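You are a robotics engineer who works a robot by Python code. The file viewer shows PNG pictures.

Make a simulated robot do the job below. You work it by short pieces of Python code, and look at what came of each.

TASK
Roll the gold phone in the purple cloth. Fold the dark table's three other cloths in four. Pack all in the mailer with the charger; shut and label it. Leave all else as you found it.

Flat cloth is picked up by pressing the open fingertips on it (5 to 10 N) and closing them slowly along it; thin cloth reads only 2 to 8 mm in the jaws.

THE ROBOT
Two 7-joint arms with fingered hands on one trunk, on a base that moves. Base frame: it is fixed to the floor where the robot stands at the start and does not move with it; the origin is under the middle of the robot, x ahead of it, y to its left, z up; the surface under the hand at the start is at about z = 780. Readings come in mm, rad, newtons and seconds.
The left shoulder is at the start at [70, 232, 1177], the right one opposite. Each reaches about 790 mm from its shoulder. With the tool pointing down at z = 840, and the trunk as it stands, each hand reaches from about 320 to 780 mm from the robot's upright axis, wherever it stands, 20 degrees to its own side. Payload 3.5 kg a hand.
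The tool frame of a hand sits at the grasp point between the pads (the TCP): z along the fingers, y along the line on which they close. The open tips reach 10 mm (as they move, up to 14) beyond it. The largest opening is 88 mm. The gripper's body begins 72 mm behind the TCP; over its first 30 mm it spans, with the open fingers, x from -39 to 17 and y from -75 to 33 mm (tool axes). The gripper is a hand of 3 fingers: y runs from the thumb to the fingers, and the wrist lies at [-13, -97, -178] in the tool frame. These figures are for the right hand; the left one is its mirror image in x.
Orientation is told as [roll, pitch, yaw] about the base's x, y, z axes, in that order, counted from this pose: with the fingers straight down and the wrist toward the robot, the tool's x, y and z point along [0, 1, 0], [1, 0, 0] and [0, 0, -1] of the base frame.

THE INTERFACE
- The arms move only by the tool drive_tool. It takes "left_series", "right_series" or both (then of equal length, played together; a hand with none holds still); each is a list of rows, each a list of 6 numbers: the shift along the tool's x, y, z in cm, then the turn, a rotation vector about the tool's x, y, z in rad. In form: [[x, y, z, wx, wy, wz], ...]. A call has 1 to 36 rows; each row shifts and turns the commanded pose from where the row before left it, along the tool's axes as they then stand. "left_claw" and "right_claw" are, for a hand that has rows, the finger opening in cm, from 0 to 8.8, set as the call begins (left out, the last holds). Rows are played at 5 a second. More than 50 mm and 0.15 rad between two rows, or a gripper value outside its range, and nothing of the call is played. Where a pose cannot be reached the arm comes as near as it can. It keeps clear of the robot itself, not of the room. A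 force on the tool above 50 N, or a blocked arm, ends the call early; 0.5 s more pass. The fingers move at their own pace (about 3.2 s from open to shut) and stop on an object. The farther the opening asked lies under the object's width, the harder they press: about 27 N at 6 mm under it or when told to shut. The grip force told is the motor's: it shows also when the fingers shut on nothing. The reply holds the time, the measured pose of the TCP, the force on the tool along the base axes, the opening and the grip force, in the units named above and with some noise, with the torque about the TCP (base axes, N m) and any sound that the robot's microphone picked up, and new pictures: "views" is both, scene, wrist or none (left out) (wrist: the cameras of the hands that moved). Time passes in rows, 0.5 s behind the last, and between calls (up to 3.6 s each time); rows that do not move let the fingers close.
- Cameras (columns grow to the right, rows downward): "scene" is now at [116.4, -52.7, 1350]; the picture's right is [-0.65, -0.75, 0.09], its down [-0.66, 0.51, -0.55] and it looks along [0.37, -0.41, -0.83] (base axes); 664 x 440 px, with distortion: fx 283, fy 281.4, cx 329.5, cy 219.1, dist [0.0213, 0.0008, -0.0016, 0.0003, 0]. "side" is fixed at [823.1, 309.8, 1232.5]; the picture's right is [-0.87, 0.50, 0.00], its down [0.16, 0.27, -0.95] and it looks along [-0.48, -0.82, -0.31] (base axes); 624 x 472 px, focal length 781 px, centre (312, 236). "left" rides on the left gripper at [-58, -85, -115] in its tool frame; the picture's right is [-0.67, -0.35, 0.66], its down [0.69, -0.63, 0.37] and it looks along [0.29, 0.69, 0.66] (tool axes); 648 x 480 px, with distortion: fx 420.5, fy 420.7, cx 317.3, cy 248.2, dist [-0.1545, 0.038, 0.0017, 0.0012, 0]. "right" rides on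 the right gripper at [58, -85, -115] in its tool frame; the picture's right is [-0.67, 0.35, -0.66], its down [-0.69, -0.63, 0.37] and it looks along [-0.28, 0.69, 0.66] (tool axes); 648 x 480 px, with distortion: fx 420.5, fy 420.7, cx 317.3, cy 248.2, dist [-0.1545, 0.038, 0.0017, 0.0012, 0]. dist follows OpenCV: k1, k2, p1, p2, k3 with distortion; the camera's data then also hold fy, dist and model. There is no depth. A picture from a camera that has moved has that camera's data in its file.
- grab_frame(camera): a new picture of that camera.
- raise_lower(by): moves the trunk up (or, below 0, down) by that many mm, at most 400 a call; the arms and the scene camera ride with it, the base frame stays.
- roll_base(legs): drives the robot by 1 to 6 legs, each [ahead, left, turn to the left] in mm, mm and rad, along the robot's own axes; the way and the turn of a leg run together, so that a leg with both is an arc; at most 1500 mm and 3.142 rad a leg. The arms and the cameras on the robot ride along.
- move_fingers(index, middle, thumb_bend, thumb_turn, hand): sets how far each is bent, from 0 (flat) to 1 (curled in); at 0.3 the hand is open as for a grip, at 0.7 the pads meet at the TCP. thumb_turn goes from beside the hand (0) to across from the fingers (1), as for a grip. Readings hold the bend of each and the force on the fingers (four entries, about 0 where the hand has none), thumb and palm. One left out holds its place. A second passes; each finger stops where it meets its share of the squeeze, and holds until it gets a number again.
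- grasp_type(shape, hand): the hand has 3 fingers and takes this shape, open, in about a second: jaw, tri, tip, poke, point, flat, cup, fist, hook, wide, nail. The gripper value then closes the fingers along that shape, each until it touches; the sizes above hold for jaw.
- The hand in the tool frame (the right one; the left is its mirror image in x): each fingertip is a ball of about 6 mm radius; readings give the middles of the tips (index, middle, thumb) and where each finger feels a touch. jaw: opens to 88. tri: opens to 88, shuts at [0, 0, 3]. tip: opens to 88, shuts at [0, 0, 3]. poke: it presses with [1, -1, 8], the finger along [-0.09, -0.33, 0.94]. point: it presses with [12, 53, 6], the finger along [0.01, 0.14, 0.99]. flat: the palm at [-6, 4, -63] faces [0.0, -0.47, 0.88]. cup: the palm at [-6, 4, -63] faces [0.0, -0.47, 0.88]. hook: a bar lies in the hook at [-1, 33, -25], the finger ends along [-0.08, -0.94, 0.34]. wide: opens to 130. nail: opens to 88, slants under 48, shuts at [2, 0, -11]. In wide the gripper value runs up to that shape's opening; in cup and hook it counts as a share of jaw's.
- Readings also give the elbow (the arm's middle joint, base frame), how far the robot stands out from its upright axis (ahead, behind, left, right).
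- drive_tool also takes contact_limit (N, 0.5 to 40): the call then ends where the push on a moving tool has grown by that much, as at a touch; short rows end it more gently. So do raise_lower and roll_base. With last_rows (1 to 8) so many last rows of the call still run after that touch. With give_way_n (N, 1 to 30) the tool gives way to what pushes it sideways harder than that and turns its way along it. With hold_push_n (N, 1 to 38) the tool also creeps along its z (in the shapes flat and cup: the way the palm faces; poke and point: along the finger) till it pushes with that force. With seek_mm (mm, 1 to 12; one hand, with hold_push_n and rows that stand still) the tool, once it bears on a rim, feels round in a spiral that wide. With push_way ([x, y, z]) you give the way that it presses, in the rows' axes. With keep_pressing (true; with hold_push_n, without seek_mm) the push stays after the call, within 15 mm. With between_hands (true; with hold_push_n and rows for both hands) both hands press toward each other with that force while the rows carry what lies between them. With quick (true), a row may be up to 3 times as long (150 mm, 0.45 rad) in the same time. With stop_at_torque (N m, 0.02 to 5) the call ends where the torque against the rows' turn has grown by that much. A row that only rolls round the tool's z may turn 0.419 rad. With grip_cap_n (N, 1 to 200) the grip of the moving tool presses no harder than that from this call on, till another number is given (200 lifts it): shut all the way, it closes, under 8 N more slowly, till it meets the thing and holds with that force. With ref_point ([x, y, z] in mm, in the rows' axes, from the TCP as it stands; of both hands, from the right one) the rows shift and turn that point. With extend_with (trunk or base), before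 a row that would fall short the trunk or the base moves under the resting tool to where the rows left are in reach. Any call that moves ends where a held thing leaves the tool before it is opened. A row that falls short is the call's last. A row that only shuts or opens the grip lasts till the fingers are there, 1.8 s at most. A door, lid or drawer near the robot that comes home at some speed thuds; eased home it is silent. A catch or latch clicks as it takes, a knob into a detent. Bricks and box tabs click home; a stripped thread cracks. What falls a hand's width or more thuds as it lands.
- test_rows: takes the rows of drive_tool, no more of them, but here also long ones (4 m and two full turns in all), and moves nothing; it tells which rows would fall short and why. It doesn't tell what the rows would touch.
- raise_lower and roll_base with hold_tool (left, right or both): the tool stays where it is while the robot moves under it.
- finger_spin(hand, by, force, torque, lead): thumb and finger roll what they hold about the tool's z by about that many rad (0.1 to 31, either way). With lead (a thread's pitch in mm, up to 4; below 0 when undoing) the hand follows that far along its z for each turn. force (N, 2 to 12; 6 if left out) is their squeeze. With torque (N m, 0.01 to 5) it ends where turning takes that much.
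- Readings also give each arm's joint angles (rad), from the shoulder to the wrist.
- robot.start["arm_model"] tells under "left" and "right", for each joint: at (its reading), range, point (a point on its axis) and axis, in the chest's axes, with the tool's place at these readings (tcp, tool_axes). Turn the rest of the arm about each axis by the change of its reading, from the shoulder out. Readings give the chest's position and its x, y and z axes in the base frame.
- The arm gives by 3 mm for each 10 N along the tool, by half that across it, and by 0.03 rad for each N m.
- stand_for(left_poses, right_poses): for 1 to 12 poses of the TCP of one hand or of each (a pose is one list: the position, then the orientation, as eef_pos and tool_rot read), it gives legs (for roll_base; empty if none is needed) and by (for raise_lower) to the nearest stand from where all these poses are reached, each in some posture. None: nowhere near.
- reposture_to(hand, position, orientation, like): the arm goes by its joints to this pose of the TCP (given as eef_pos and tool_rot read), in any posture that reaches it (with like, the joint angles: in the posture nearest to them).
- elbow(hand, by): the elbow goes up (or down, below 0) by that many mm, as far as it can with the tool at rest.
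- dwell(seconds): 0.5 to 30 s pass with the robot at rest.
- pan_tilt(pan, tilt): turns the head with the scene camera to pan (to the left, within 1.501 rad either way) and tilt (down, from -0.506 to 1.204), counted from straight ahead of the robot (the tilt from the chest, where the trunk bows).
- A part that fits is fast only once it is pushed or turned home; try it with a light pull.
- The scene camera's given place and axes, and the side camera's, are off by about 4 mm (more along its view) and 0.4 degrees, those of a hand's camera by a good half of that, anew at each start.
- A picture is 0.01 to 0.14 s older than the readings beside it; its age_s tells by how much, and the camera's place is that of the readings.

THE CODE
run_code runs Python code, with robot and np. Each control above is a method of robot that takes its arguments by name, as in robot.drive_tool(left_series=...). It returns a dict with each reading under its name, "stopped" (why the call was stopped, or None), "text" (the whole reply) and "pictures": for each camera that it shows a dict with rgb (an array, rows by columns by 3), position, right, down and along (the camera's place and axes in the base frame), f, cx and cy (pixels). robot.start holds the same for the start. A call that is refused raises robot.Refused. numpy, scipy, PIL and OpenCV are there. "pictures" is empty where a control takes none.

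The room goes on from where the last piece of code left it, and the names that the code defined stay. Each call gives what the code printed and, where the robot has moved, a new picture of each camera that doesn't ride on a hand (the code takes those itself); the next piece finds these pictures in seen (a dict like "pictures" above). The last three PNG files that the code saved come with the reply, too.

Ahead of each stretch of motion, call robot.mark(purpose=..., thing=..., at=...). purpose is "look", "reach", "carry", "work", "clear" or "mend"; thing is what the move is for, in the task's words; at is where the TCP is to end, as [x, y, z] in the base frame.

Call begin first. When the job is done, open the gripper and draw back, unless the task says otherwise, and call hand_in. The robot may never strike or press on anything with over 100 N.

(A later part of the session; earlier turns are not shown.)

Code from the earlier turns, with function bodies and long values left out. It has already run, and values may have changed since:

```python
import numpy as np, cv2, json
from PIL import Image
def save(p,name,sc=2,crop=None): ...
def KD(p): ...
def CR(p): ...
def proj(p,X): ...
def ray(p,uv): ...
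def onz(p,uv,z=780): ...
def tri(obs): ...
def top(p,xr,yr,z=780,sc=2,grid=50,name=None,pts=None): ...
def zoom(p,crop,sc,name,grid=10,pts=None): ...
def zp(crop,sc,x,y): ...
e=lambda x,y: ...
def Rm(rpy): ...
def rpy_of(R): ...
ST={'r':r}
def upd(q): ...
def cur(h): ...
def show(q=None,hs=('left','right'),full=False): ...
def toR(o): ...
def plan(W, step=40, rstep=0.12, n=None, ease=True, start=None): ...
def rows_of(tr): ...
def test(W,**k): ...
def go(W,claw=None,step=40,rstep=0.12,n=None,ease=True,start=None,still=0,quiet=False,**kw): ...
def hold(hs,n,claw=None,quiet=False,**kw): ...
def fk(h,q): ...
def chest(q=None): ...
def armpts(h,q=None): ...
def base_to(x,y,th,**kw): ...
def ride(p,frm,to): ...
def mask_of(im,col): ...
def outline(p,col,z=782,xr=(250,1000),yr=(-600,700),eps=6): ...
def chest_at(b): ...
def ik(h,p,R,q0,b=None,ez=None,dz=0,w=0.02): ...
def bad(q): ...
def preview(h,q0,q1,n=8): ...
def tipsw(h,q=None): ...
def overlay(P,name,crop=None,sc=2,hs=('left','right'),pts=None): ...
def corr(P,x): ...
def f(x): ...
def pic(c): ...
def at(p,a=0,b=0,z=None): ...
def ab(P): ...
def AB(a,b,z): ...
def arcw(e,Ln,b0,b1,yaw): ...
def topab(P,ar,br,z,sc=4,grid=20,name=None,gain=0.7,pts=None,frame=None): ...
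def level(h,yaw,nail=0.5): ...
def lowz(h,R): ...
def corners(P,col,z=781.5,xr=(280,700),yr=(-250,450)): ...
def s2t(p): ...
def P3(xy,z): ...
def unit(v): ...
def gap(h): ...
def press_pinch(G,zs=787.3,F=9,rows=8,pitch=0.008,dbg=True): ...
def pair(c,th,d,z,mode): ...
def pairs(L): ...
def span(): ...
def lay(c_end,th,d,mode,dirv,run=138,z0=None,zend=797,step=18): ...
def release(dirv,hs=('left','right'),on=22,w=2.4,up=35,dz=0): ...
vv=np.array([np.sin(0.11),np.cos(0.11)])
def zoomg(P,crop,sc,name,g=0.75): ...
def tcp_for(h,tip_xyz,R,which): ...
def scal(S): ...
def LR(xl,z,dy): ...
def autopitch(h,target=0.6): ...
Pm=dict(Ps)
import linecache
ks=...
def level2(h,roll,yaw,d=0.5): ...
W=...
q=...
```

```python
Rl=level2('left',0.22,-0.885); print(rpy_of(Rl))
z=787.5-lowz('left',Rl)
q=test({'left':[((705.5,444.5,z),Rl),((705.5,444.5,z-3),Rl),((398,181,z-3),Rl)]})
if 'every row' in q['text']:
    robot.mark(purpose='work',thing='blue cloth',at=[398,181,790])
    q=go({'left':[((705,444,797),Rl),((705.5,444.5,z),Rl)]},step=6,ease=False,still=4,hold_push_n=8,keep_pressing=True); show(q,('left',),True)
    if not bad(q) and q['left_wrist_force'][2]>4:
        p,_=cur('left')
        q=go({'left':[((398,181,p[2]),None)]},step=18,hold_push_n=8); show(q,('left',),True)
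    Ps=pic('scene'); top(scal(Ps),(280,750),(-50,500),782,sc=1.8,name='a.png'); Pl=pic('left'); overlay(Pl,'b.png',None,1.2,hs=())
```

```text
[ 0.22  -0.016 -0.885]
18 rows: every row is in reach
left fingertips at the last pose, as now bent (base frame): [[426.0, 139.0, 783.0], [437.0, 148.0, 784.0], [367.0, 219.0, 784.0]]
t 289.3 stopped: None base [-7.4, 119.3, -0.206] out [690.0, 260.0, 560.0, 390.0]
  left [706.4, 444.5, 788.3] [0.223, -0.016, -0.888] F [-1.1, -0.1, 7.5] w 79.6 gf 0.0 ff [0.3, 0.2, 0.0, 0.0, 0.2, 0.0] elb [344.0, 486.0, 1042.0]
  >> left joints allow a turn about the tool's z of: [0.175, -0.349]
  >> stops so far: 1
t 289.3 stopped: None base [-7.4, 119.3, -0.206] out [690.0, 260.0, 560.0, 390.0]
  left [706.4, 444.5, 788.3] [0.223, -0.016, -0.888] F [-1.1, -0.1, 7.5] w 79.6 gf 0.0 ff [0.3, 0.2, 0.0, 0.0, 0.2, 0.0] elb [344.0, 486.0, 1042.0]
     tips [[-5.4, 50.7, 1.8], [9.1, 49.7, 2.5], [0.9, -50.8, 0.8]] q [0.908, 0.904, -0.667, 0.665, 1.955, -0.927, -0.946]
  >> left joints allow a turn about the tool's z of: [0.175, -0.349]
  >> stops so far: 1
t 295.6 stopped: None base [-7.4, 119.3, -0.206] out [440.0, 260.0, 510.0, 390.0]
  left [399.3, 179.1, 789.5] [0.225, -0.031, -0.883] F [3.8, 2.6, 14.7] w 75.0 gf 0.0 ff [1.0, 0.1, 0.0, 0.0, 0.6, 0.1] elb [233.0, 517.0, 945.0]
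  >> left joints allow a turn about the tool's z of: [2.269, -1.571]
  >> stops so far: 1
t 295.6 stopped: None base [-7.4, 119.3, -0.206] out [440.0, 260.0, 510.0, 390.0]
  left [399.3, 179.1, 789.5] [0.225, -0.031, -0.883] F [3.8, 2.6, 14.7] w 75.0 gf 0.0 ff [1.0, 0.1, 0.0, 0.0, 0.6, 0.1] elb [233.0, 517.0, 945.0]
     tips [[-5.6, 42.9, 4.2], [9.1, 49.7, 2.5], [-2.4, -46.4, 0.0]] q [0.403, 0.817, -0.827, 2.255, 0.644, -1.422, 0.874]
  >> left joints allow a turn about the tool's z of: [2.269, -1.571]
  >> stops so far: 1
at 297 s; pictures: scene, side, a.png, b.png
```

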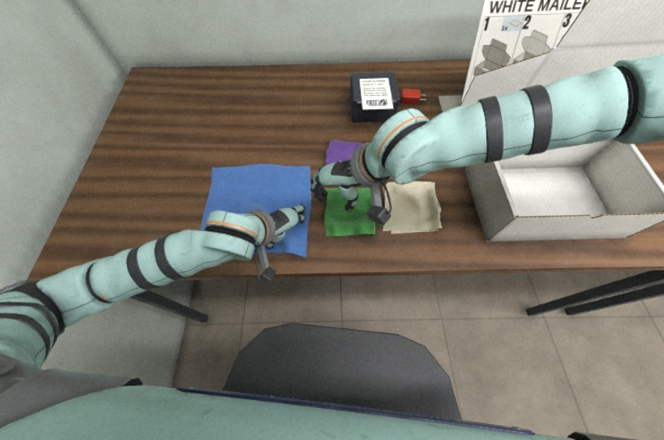

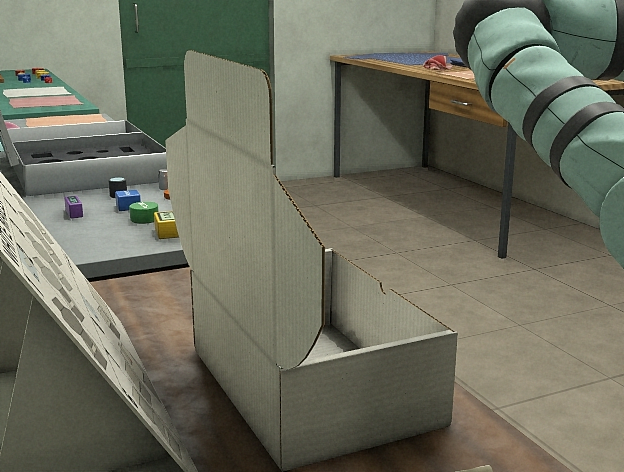

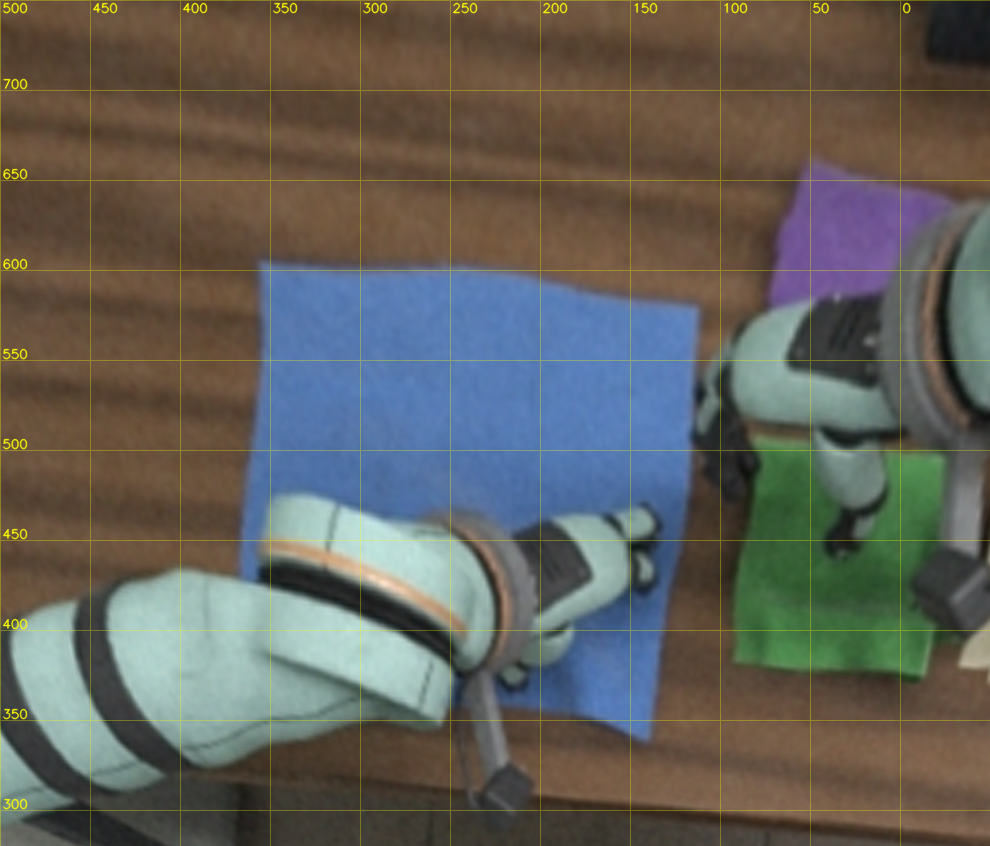

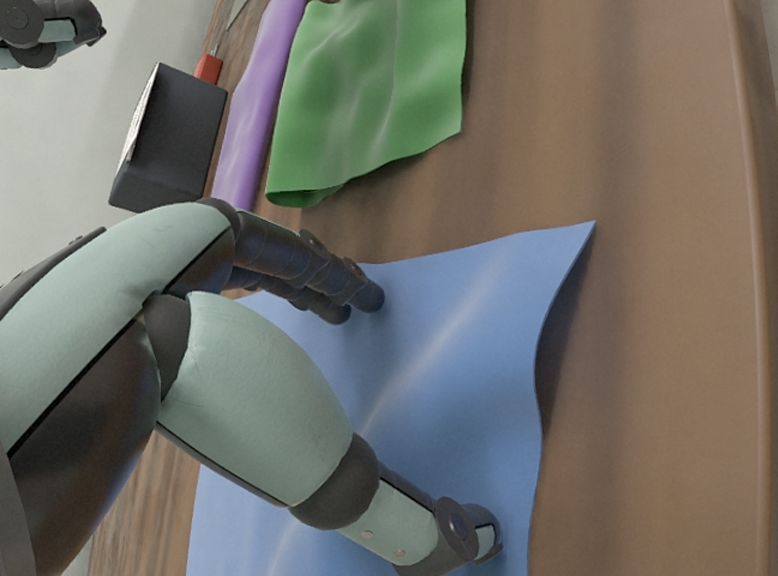

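```python
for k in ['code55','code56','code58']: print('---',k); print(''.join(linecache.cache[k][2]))
pl=cur('left')[0]
W={'left':[((pl[0]+2,pl[1]+2,820),(0.2,0,-0.9)),((500,235,860),(0.08,0,-1.35)),((572,242,850),(0,0,-1.67))],
   'right':[((394,78,900),(0,0,1.03)),((380,140,885),(0,0,1.3)),((382,250,850),(0,0,1.47))]}
test(W)
print(ik('right',(382,260,787),(0,0,1.47),ST['r']['right_joint angles']))
```

```text
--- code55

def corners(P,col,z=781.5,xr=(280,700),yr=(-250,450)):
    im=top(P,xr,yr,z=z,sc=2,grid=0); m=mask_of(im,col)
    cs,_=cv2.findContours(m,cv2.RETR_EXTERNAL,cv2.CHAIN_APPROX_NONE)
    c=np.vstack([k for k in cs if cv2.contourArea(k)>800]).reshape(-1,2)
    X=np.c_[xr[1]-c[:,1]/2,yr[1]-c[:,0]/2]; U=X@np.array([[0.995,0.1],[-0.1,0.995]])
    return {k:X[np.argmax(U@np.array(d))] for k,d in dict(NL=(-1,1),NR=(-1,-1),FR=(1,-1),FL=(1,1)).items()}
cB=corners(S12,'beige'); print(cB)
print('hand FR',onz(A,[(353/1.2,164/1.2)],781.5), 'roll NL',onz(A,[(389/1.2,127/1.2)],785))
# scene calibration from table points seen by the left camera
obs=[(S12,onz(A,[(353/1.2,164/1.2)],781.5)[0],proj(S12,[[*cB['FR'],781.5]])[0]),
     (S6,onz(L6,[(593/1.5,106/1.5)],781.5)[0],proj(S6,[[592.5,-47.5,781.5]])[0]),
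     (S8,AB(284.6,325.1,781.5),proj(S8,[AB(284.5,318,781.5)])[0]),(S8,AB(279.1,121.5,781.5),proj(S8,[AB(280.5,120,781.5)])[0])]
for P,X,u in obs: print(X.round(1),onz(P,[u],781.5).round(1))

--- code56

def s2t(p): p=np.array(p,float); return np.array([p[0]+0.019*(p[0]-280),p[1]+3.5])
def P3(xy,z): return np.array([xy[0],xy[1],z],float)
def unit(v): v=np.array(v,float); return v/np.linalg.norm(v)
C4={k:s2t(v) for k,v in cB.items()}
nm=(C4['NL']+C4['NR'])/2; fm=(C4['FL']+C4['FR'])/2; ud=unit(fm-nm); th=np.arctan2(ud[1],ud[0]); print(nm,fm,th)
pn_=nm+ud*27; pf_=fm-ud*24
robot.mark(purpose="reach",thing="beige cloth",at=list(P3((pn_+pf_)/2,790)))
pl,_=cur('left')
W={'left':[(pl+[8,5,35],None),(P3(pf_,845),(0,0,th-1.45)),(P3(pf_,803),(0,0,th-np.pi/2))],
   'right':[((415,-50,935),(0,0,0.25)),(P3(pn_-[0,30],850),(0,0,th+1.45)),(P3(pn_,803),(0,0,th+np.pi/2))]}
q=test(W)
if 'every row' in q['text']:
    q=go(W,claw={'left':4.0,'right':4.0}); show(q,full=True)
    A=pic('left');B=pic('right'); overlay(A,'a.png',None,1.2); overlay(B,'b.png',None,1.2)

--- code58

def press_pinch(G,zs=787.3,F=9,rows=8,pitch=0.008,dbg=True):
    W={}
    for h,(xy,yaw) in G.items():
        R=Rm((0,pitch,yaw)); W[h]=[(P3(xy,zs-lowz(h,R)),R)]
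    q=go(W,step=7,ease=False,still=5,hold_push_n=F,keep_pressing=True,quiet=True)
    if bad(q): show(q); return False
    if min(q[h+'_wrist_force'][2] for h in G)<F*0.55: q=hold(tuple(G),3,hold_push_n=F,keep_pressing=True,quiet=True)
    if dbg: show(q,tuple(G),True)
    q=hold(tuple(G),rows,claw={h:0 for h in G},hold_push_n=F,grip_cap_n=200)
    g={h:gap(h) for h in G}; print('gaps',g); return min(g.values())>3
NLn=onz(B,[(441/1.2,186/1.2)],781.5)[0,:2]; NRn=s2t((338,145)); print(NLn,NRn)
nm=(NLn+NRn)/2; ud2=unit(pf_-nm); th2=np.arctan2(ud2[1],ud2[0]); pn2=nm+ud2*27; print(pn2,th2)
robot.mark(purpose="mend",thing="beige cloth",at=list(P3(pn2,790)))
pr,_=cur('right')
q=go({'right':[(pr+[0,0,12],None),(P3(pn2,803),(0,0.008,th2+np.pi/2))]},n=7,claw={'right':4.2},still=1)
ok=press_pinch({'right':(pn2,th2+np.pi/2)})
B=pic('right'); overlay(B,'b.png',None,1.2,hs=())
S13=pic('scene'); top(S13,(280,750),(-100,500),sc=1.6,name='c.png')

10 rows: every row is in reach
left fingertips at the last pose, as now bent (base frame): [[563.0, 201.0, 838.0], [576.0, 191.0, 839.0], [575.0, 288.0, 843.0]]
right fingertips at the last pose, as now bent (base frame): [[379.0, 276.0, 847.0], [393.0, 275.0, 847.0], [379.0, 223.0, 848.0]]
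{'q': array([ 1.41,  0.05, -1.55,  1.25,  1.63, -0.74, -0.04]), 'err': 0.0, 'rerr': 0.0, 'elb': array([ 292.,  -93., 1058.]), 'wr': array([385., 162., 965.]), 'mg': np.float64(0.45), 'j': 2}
at 299 s; pictures: scene, side
```

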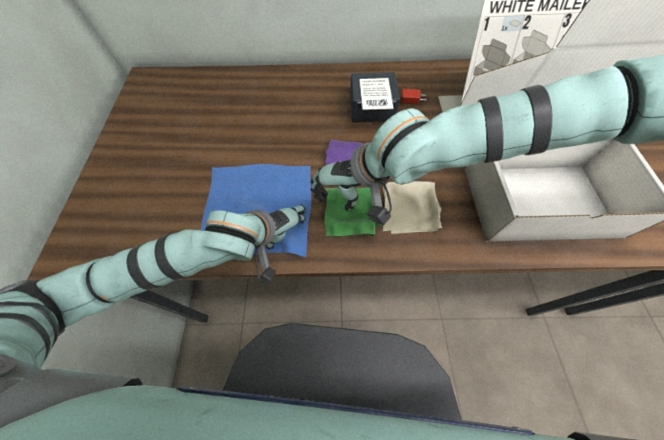

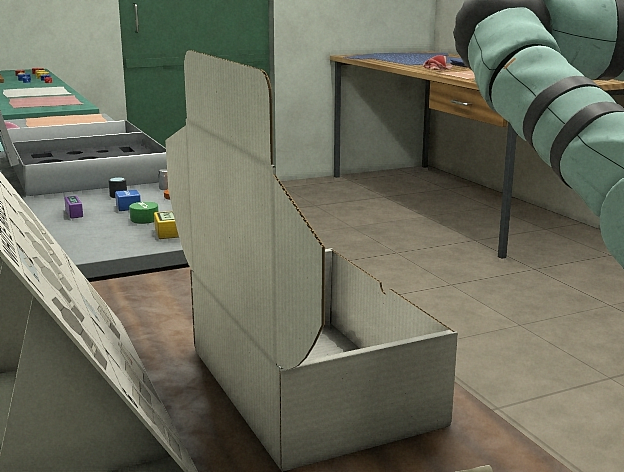

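```python
robot.mark(purpose='reach',thing='blue cloth',at=[478,250,790])
W['left'][0]=((pl[0]+2,pl[1]+2,832),(0.2,-0.01,-0.9))
q=go(W,claw={'left':4.0,'right':4.0},step=34)
Ps=pic('scene');Pl=pic('left');Pr=pic('right')
top(scal(Ps),(300,640),(80,420),782,sc=2.5,name='a.png')
a=top(Pl,(300,640),(80,420),782,2); b=top(Pr,(300,640),(80,420),782,2); Image.fromarray(np.hstack([a,b])).save('t.png')
print({k:s2t(v).round(1) for k,v in corners(Ps,'blue',xr=(280,700),yr=(50,450)).items()})
```

```text
t 302.5 stopped: None base [-7.4, 119.3, -0.206] out [600.0, 260.0, 500.0, 310.0]
  left [572.0, 240.9, 842.6] [-0.012, 0.005, -1.67] F [-1.0, 0.9, 1.0] w 38.8 gf 0.1 ff [0.0, 0.0, 0.0, 0.0, 0.1, 0.0] elb [346.0, 481.0, 1044.0]
  right [381.7, 249.5, 850.3] [-0.004, -0.005, 1.475] F [-1.0, -0.6, 1.0] w 39.6 gf 0.0 ff [0.1, 0.0, 0.0, 0.1, 0.0, 0.1] elb [312.0, -109.0, 1133.0]
  >> left joints allow a turn about the tool's z of: [3.316, -2.618]
  >> right joints allow a turn about the tool's z of: [0.0, -1.047]
  >> stops so far: 1
{'NL': array([356.4, 374.5]), 'NR': array([334. , 137.5]), 'FR': array([519. , 115.5]), 'FL': array([604., 351.])}
at 302 s; pictures: scene, side, a.png, t.png
```

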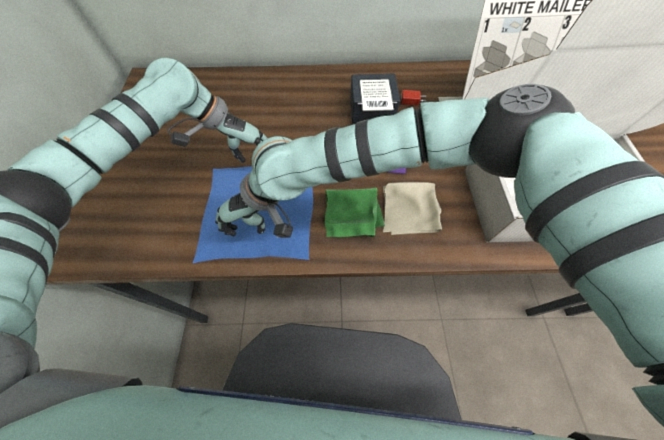

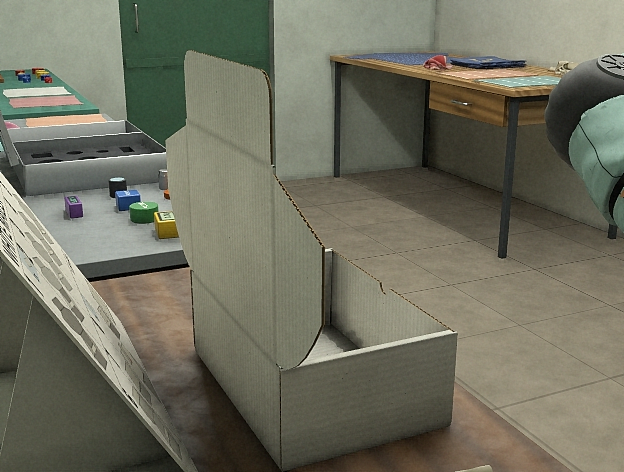

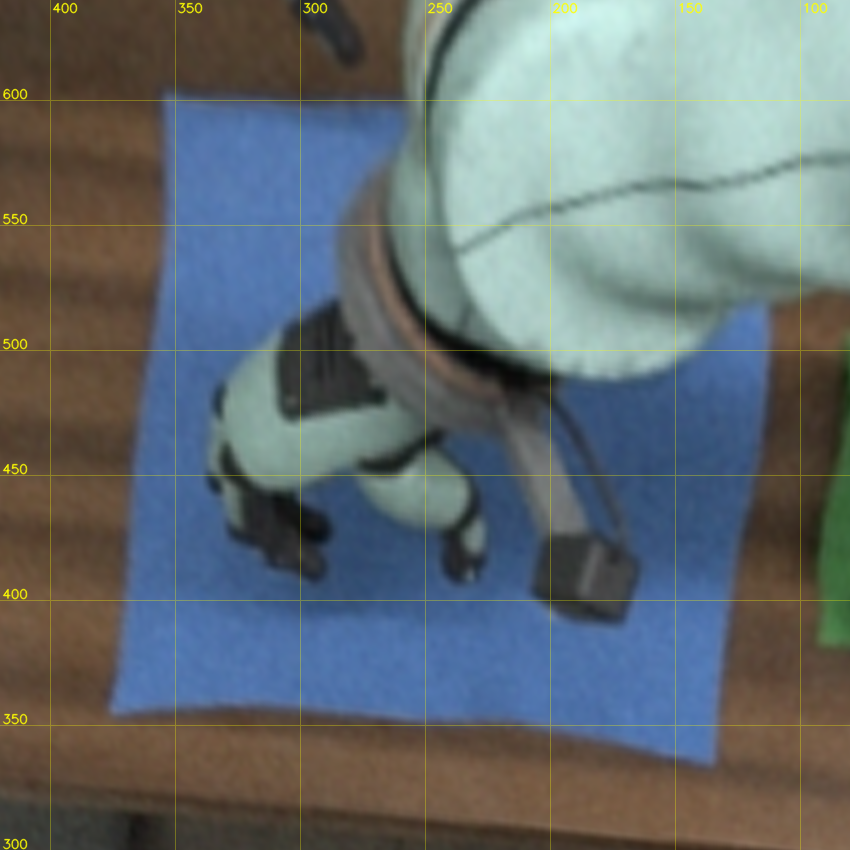

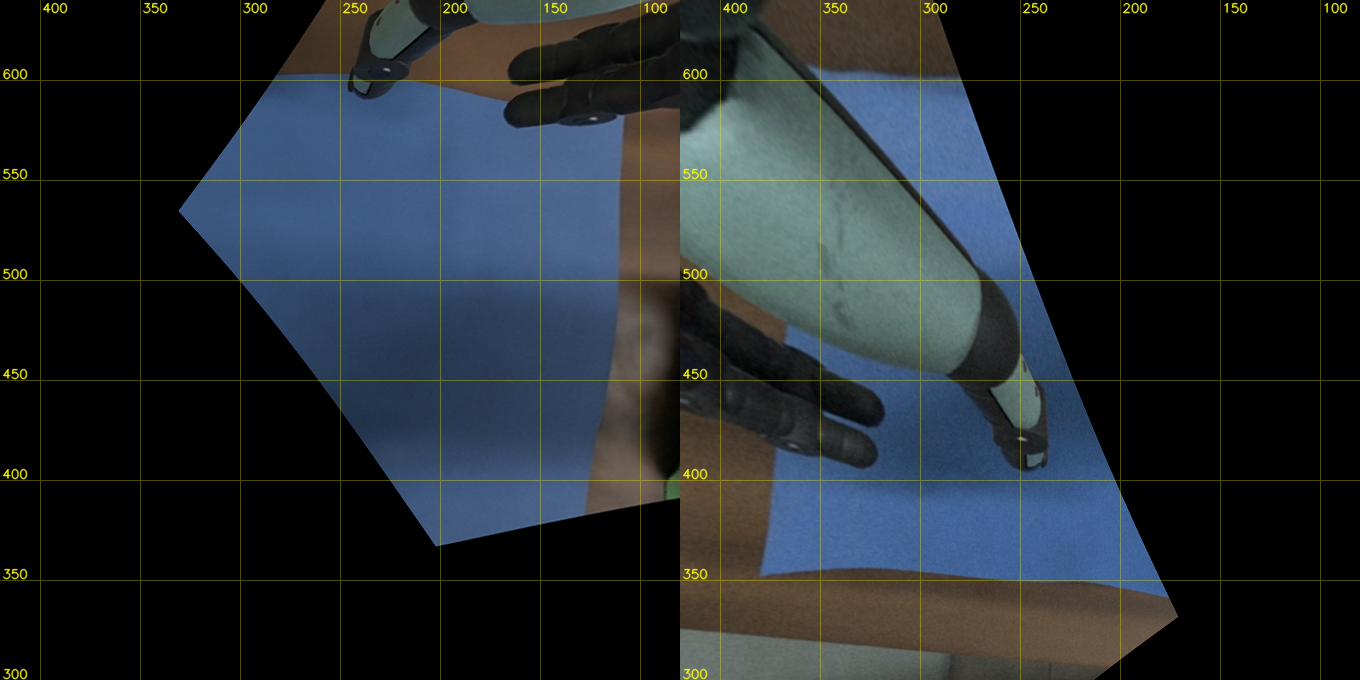

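```python
th=-0.101; pn_=np.array([376.,254.3]); pf_=np.array([578.,234.3])
W={'left':[(P3(pf_,803),(0,0,th-np.pi/2))],'right':[(P3(pn_,803),(0,0,th+np.pi/2))]}
q=test({h:[(W[h][0][0],W[h][0][1]),(W[h][0][0]-[0,0,17],None)] for h in W})
if 'every row' in q['text']:
    q=go(W,step=25); show(q,full=True)
    print(autopitch('left'),autopitch('right'))
```

```text
2 rows: every row is in reach
left fingertips at the last pose, as now bent (base frame): [[571.0, 211.0, 783.0], [585.0, 209.0, 783.0], [581.0, 262.0, 783.0]]
right fingertips at the last pose, as now bent (base frame): [[373.0, 281.0, 783.0], [387.0, 280.0, 783.0], [373.0, 228.0, 784.0]]
t 303.5 stopped: None base [-7.4, 119.3, -0.206] out [610.0, 260.0, 480.0, 310.0]
  left [577.9, 235.0, 802.5] [-0.005, 0.004, -1.67] F [-1.8, 1.4, 1.8] w 38.8 gf 0.0 ff [0.0, 0.0, 0.0, 0.0, 0.0, 0.0] elb [346.0, 462.0, 1024.0]
  right [375.1, 254.7, 802.8] [0.002, 0.004, 1.471] F [1.1, -0.2, 2.2] w 39.6 gf 0.0 ff [0.0, 0.0, 0.0, 0.0, 0.0, 0.0] elb [305.0, -97.0, 1099.0]
  >> left joints allow a turn about the tool's z of: [0.873, -2.618]
  >> right joints allow a turn about the tool's z of: [0.0, -0.873]
  >> stops so far: 1
t 303.5 stopped: None base [-7.4, 119.3, -0.206] out [610.0, 260.0, 480.0, 310.0]
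  left [577.9, 235.0, 802.5] [-0.005, 0.004, -1.67] F [-1.8, 1.4, 1.8] w 38.8 gf 0.0 ff [0.0, 0.0, 0.0, 0.0, 0.0, 0.0] elb [346.0, 462.0, 1024.0]
     tips [[-5.0, 24.9, 3.3], [9.5, 26.2, 2.0], [0.0, -26.8, 3.6]] q [0.902, 0.805, -0.73, 1.152, 2.105, -1.44, -0.819]
  right [375.1, 254.7, 802.8] [0.002, 0.004, 1.471] F [1.1, -0.2, 2.2] w 39.6 gf 0.0 ff [0.0, 0.0, 0.0, 0.0, 0.0, 0.0] elb [305.0, -97.0, 1099.0]
     tips [[4.8, 26.3, 2.7], [-9.1, 26.3, 2.3], [0.1, -27.4, 1.4]] q [1.555, 0.086, -1.679, 1.347, 1.67, -0.609, 0.042]
  >> left joints allow a turn about the tool's z of: [0.873, -2.618]
  >> right joints allow a turn about the tool's z of: [0.0, -0.873]
  >> stops so far: 1
0.012 -0.013035381750465555
at 303 s; pictures: scene, side
```

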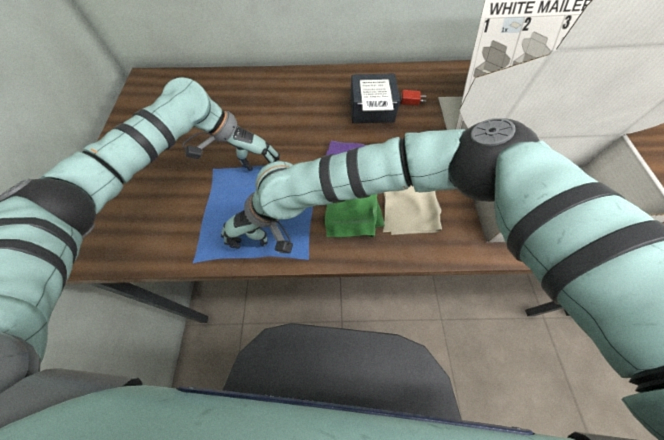

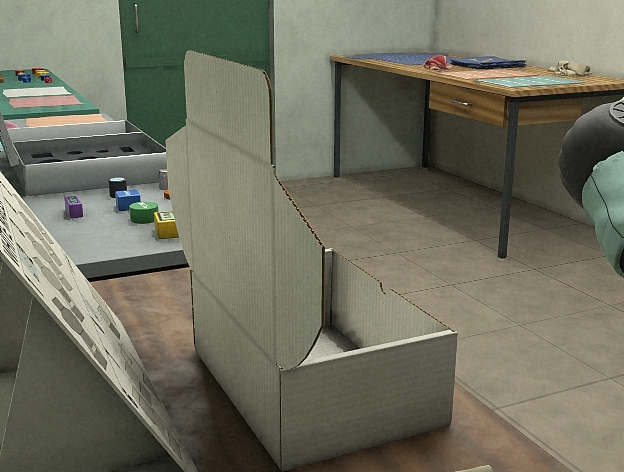

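```python
def press_pinch(G,zs=787.3,F=9,rows=8,pitch=0.003,dbg=True):
    W={}
    for h,(xy,yaw) in G.items():
        R=Rm((0,pitch[h] if isinstance(pitch,dict) else pitch,yaw)); W[h]=[(P3(xy,zs-lowz(h,R)),R)]
    q=go(W,step=7,ease=False,still=5,hold_push_n=F,keep_pressing=True,quiet=True)
    if bad(q): show(q); return False
    if min(q[h+'_wrist_force'][2] for h in G)<F*0.55: q=hold(tuple(G),3,hold_push_n=F,keep_pressing=True,quiet=True)
    if dbg: show(q,tuple(G),True)
    q=hold(tuple(G),rows,claw={h:0 for h in G},hold_push_n=F,grip_cap_n=200)
    g={h:gap(h) for h in G}; print('gaps',g); return min(g.values())>3
robot.mark(purpose='work',thing='blue cloth',at=[477,244,790])
ok=press_pinch({'left':(pf_,th-np.pi/2),'right':(pn_,th+np.pi/2)},F=10,pitch={'left':0.005,'right':-0.004}); print(ok)
Ps=pic('scene');Pl=pic('left');Pr=pic('right')
top(scal(Ps),(300,640),(80,420),782,sc=2.5,name='a.png'); save(Pl,'l.png',1.3); save(Pr,'r.png',1.3)
```

```text
t 305.4 stopped: None base [-7.4, 119.3, -0.206] out [610.0, 260.0, 470.0, 310.0]
  left [577.8, 234.0, 790.3] [0.004, -0.003, -1.67] F [0.1, 1.1, 9.7] w 40.4 gf 0.0 ff [0.1, 0.0, 0.0, 0.1, 0.0, 0.1] elb [345.0, 457.0, 1017.0]
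     tips [[-5.0, 24.9, 3.3], [9.5, 26.2, 2.0], [0.6, -26.7, 1.5]] q [0.89, 0.778, -0.723, 1.112, 2.089, -1.421, -0.864]
  right [376.5, 254.5, 789.5] [0.002, -0.003, 1.471] F [-1.6, 1.1, 10.4] w 40.8 gf 0.0 ff [0.1, 0.0, 0.1, 0.0, 0.8, 0.0] elb [301.0, -95.0, 1086.0]
     tips [[4.8, 26.3, 2.7], [-9.1, 26.3, 2.3], [0.1, -27.4, 1.4]] q [1.513, 0.068, -1.679, 1.3, 1.677, -0.602, -0.014]
  >> left joints allow a turn about the tool's z of: [0.698, -2.618]
  >> right joints allow a turn about the tool's z of: [0.0, -0.873]
  >> stops so far: 1
t 309.7 stopped: None base [-7.4, 119.3, -0.206] out [610.0, 260.0, 470.0, 310.0]
  left [577.8, 234.0, 790.3] [0.005, 0.005, -1.67] F [-1.5, 0.8, 9.5] w 0.0 gf 27.3 ff [0.0, 0.0, 0.0, 0.0, 1.4, 0.1] elb [345.0, 457.0, 1018.0]
     tips [[-5.2, 1.5, 2.7], [8.6, -2.7, 3.1], [-0.2, -7.5, 1.7]] q [0.892, 0.778, -0.726, 1.114, 2.084, -1.422, -0.859]
  right [376.0, 254.2, 790.4] [0.0, -0.005, 1.473] F [-0.5, -1.8, 8.2] w 0.0 gf 27.1 ff [0.1, 0.1, 0.0, 0.0, 0.3, 0.0] elb [301.0, -96.0, 1087.0]
     tips [[6.0, 0.7, 2.4], [-9.5, 0.2, 4.2], [0.4, -10.3, 3.3]] q [1.513, 0.072, -1.679, 1.306, 1.672, -0.6, -0.009]
  >> left joints allow a turn about the tool's z of: [0.698, -2.618]
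  >> right joints allow a turn about the tool's z of: [0.0, -0.873]
  >> stops so far: 1
gaps {'left': 6.9, 'right': 10.8}
True
at 310 s; pictures: scene, side, a.png, l.png, r.png
```

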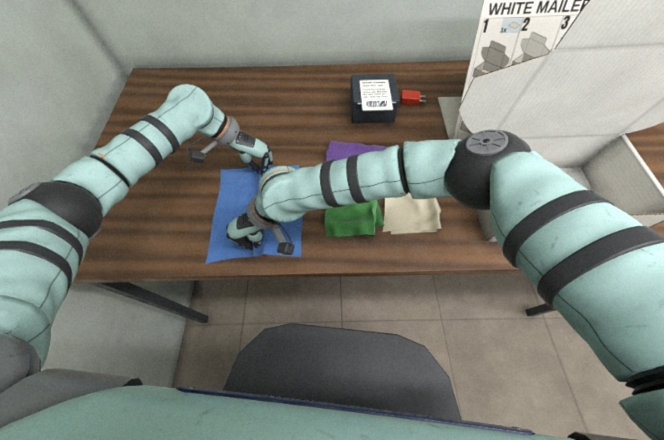

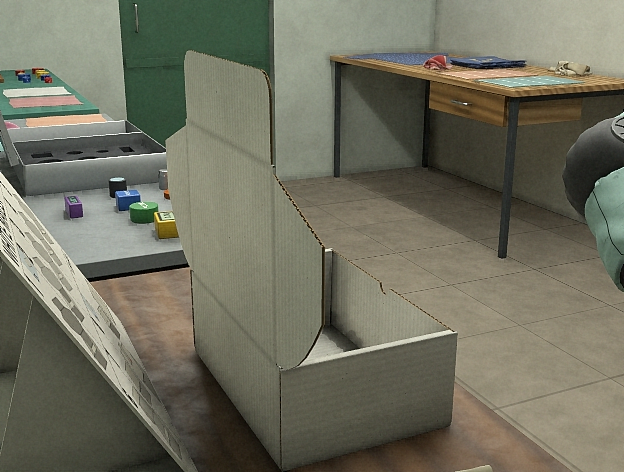

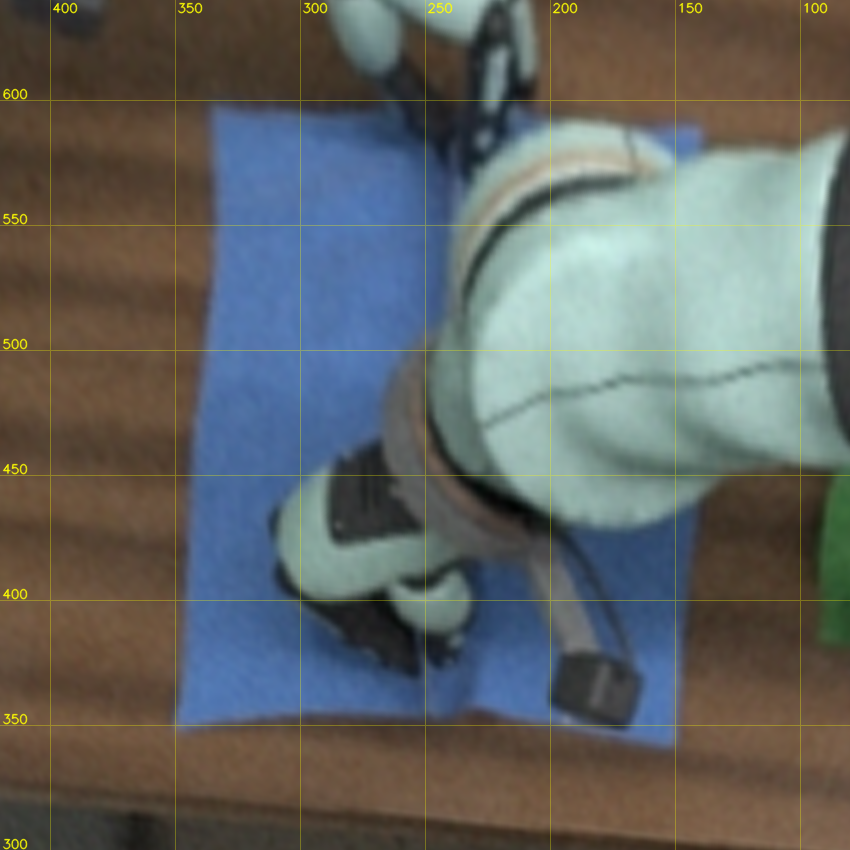

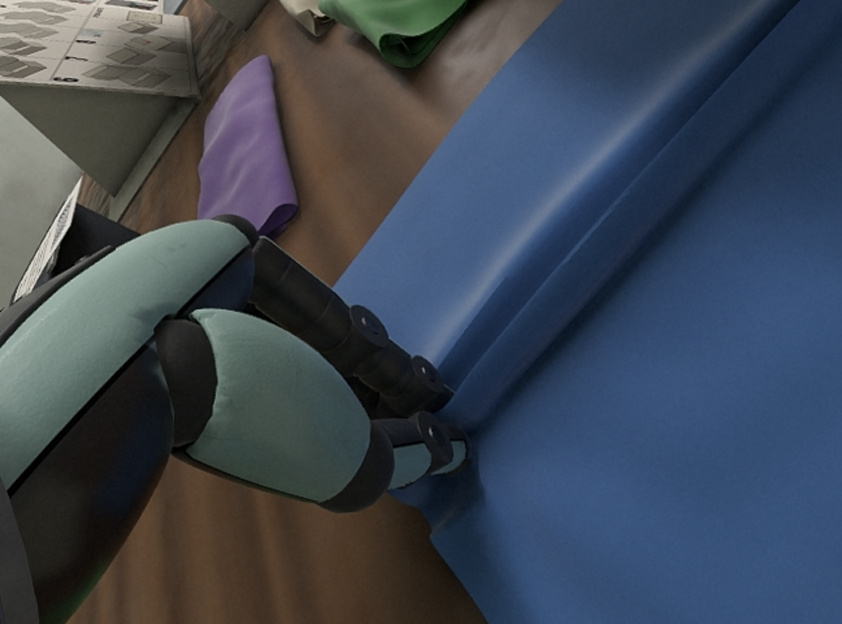

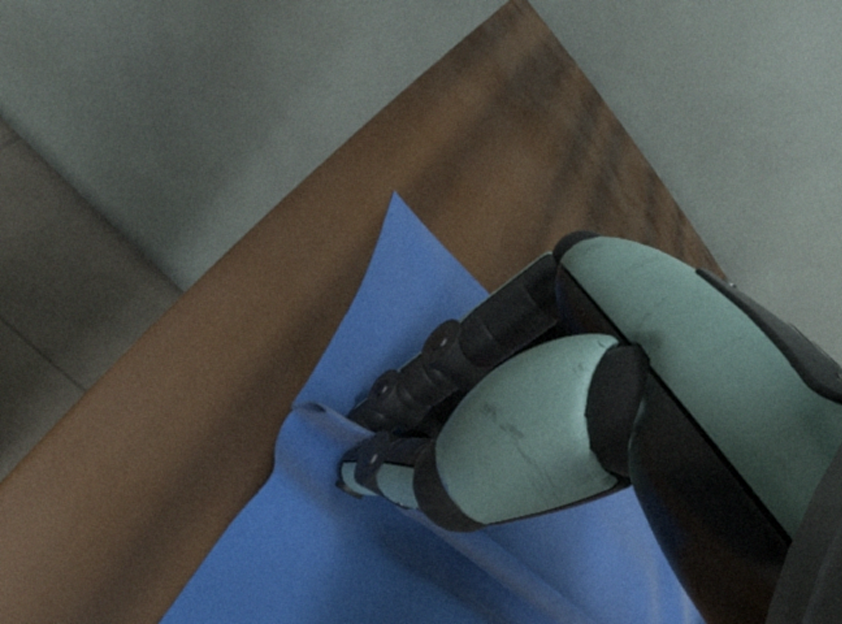

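```python
D=span(); print(D)
robot.mark(purpose='work',thing='blue cloth',at=[485,276,910])
W=pairs([((478,247),-0.101,D,818,'opp'),((485,276),-0.101,D,910,'opp')]); q=test(W)
if 'every row' in q['text']:
    q=go(W,step=18); print(gap('left'),gap('right'),span())
    Pl=pic('left');Pr=pic('right'); save(Pl,'l.png',1.3); save(Pr,'r.png',1.3)
    W=lay((471,139),-0.101,D,'opp',-vv); test(W)
```

```text
202.80848108498813
4 rows: every row is in reach
left fingertips at the last pose, as now bent (base frame): [[582.0, 266.0, 902.0], [596.0, 267.0, 903.0], [587.0, 274.0, 903.0]]
right fingertips at the last pose, as now bent (base frame): [[379.0, 288.0, 903.0], [395.0, 285.0, 902.0], [384.0, 276.0, 903.0]]
t 312.0 stopped: None base [-7.4, 119.3, -0.206] out [610.0, 260.0, 510.0, 310.0]
  left [586.6, 266.3, 905.5] [0.0, 0.003, -1.679] F [-2.7, 0.1, 1.5] w 0.0 gf 27.3 ff [0.0, 0.1, 0.1, 0.0, 0.0, 0.0] elb [352.0, 494.0, 1076.0]
  right [385.3, 286.0, 906.7] [0.003, -0.004, 1.464] F [2.1, -0.2, 1.3] w 0.0 gf 27.3 ff [0.2, 0.1, 0.0, 0.0, 0.0, 0.0] elb [312.0, -83.0, 1158.0]
  >> left joints allow a turn about the tool's z of: [1.222, -2.618]
  >> right joints allow a turn about the tool's z of: [0.175, -0.698]
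  >> stops so far: 1
7.2 9.3 202.26166221011832
6 rows: every row is in reach
left fingertips at the last pose, as now bent (base frame): [[567.0, 127.0, 794.0], [581.0, 130.0, 795.0], [573.0, 137.0, 795.0]]
right fingertips at the last pose, as now bent (base frame): [[364.0, 150.0, 794.0], [380.0, 148.0, 793.0], [369.0, 140.0, 794.0]]
at 313 s; pictures: scene, side, l.png, r.png
```

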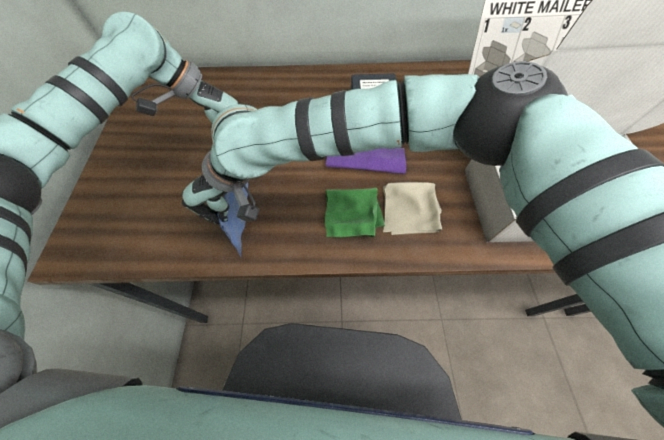

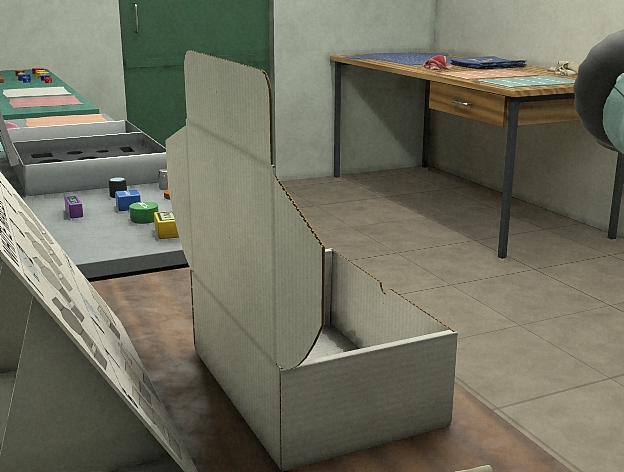

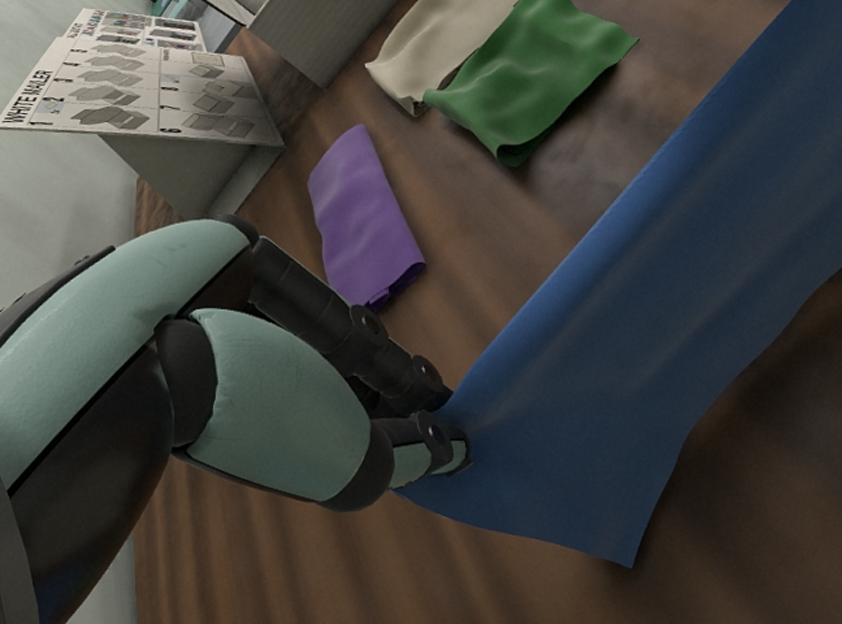

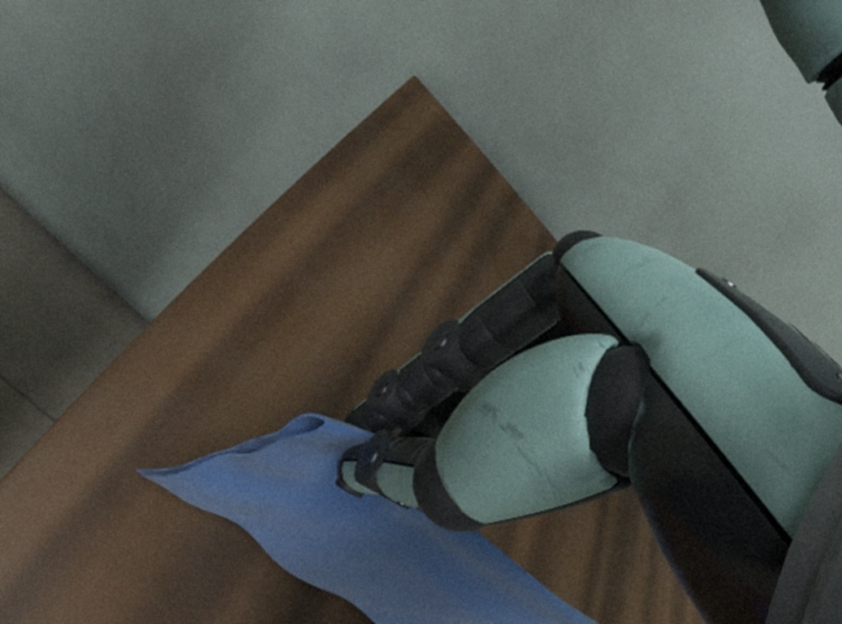

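```python
robot.mark(purpose='work',thing='blue cloth',at=[471,139,797])
q=go(W,step=18)
if not bad(q):
    robot.mark(purpose='clear',thing='blue cloth',at=[473,180,870])
    dv=np.r_[-vv,0]
    q=go({'left':[(cur('left')[0]+dv*21,None)],'right':[(cur('right')[0]+dv*22,None)]},n=5,ease=False,claw={'left':2.4,'right':2.4},quiet=True)
    W={'left':[(cur('left')[0]+dv*4+[0,0,38],None),((540,175,865),(0,0,-1.3)),((480,240,860),(0,0,-0.5))],
       'right':[(cur('right')[0]+dv*5+[0,0,38],None),((400,110,860),(0,0,1.05)),((468,118,860),(0,0,0.3))]}
    q=test(W)
    if 'every row' in q['text']: q=go(W,claw={'left':4.0,'right':4.0})
Ps=pic('scene');Pl=pic('left');Pr=pic('right')
top(scal(Ps),(300,640),(40,300),783,2.5,name='a.png')
a=top(Pl,(300,640),(60,320),783,2.5); b=top(Pr,(300,640),(60,320),783,2.5); Image.fromarray(np.hstack([a,b])).save('t.png')
```

```text
t 316.1 stopped: None base [-7.4, 119.3, -0.206] out [630.0, 260.0, 420.0, 320.0]
  left [571.7, 128.1, 797.1] [-0.002, -0.005, -1.67] F [-3.1, 0.5, 0.4] w 0.0 gf 26.6 ff [0.1, 0.1, 0.1, 0.0, 0.0, 0.0] elb [363.0, 396.0, 1013.0]
  right [370.0, 147.9, 796.5] [-0.004, 0.002, 1.471] F [1.2, 0.3, 0.8] w 0.0 gf 26.4 ff [0.0, 0.0, 0.0, 0.0, 0.0, 0.1] elb [297.0, -198.0, 1102.0]
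  >> left joints allow a turn about the tool's z of: [0.524, -3.142]
  >> right joints allow a turn about the tool's z of: [0.0, 0.0]
  >> stops so far: 1
14 rows: every row is in reach
left fingertips at the last pose, as now bent (base frame): [[493.0, 227.0, 857.0], [500.0, 239.0, 857.0], [463.0, 249.0, 857.0]]
right fingertips at the last pose, as now bent (base frame): [[484.0, 129.0, 856.0], [488.0, 115.0, 856.0], [450.0, 113.0, 857.0]]
t 321.1 stopped: None base [-7.4, 119.3, -0.206] out [520.0, 260.0, 560.0, 310.0]
  left [479.8, 240.7, 860.4] [0.003, -0.003, -0.497] F [-0.4, 0.4, 2.0] w 38.8 gf 0.1 ff [0.0, 0.0, 0.0, 0.1, 0.0, 0.0] elb [281.0, 560.0, 1047.0]
  right [468.4, 119.5, 859.6] [-0.002, 0.007, 0.304] F [-1.3, -0.6, -0.3] w 37.6 gf 0.1 ff [0.0, 0.0, 0.1, 0.0, 0.0, 0.0] elb [303.0, -189.0, 1116.0]
  >> left joints allow a turn about the tool's z of: [4.363, -1.047]
  >> right joints allow a turn about the tool's z of: [1.222, -0.698]
  >> stops so far: 1
at 321 s; pictures: scene, side, a.png, t.png
```

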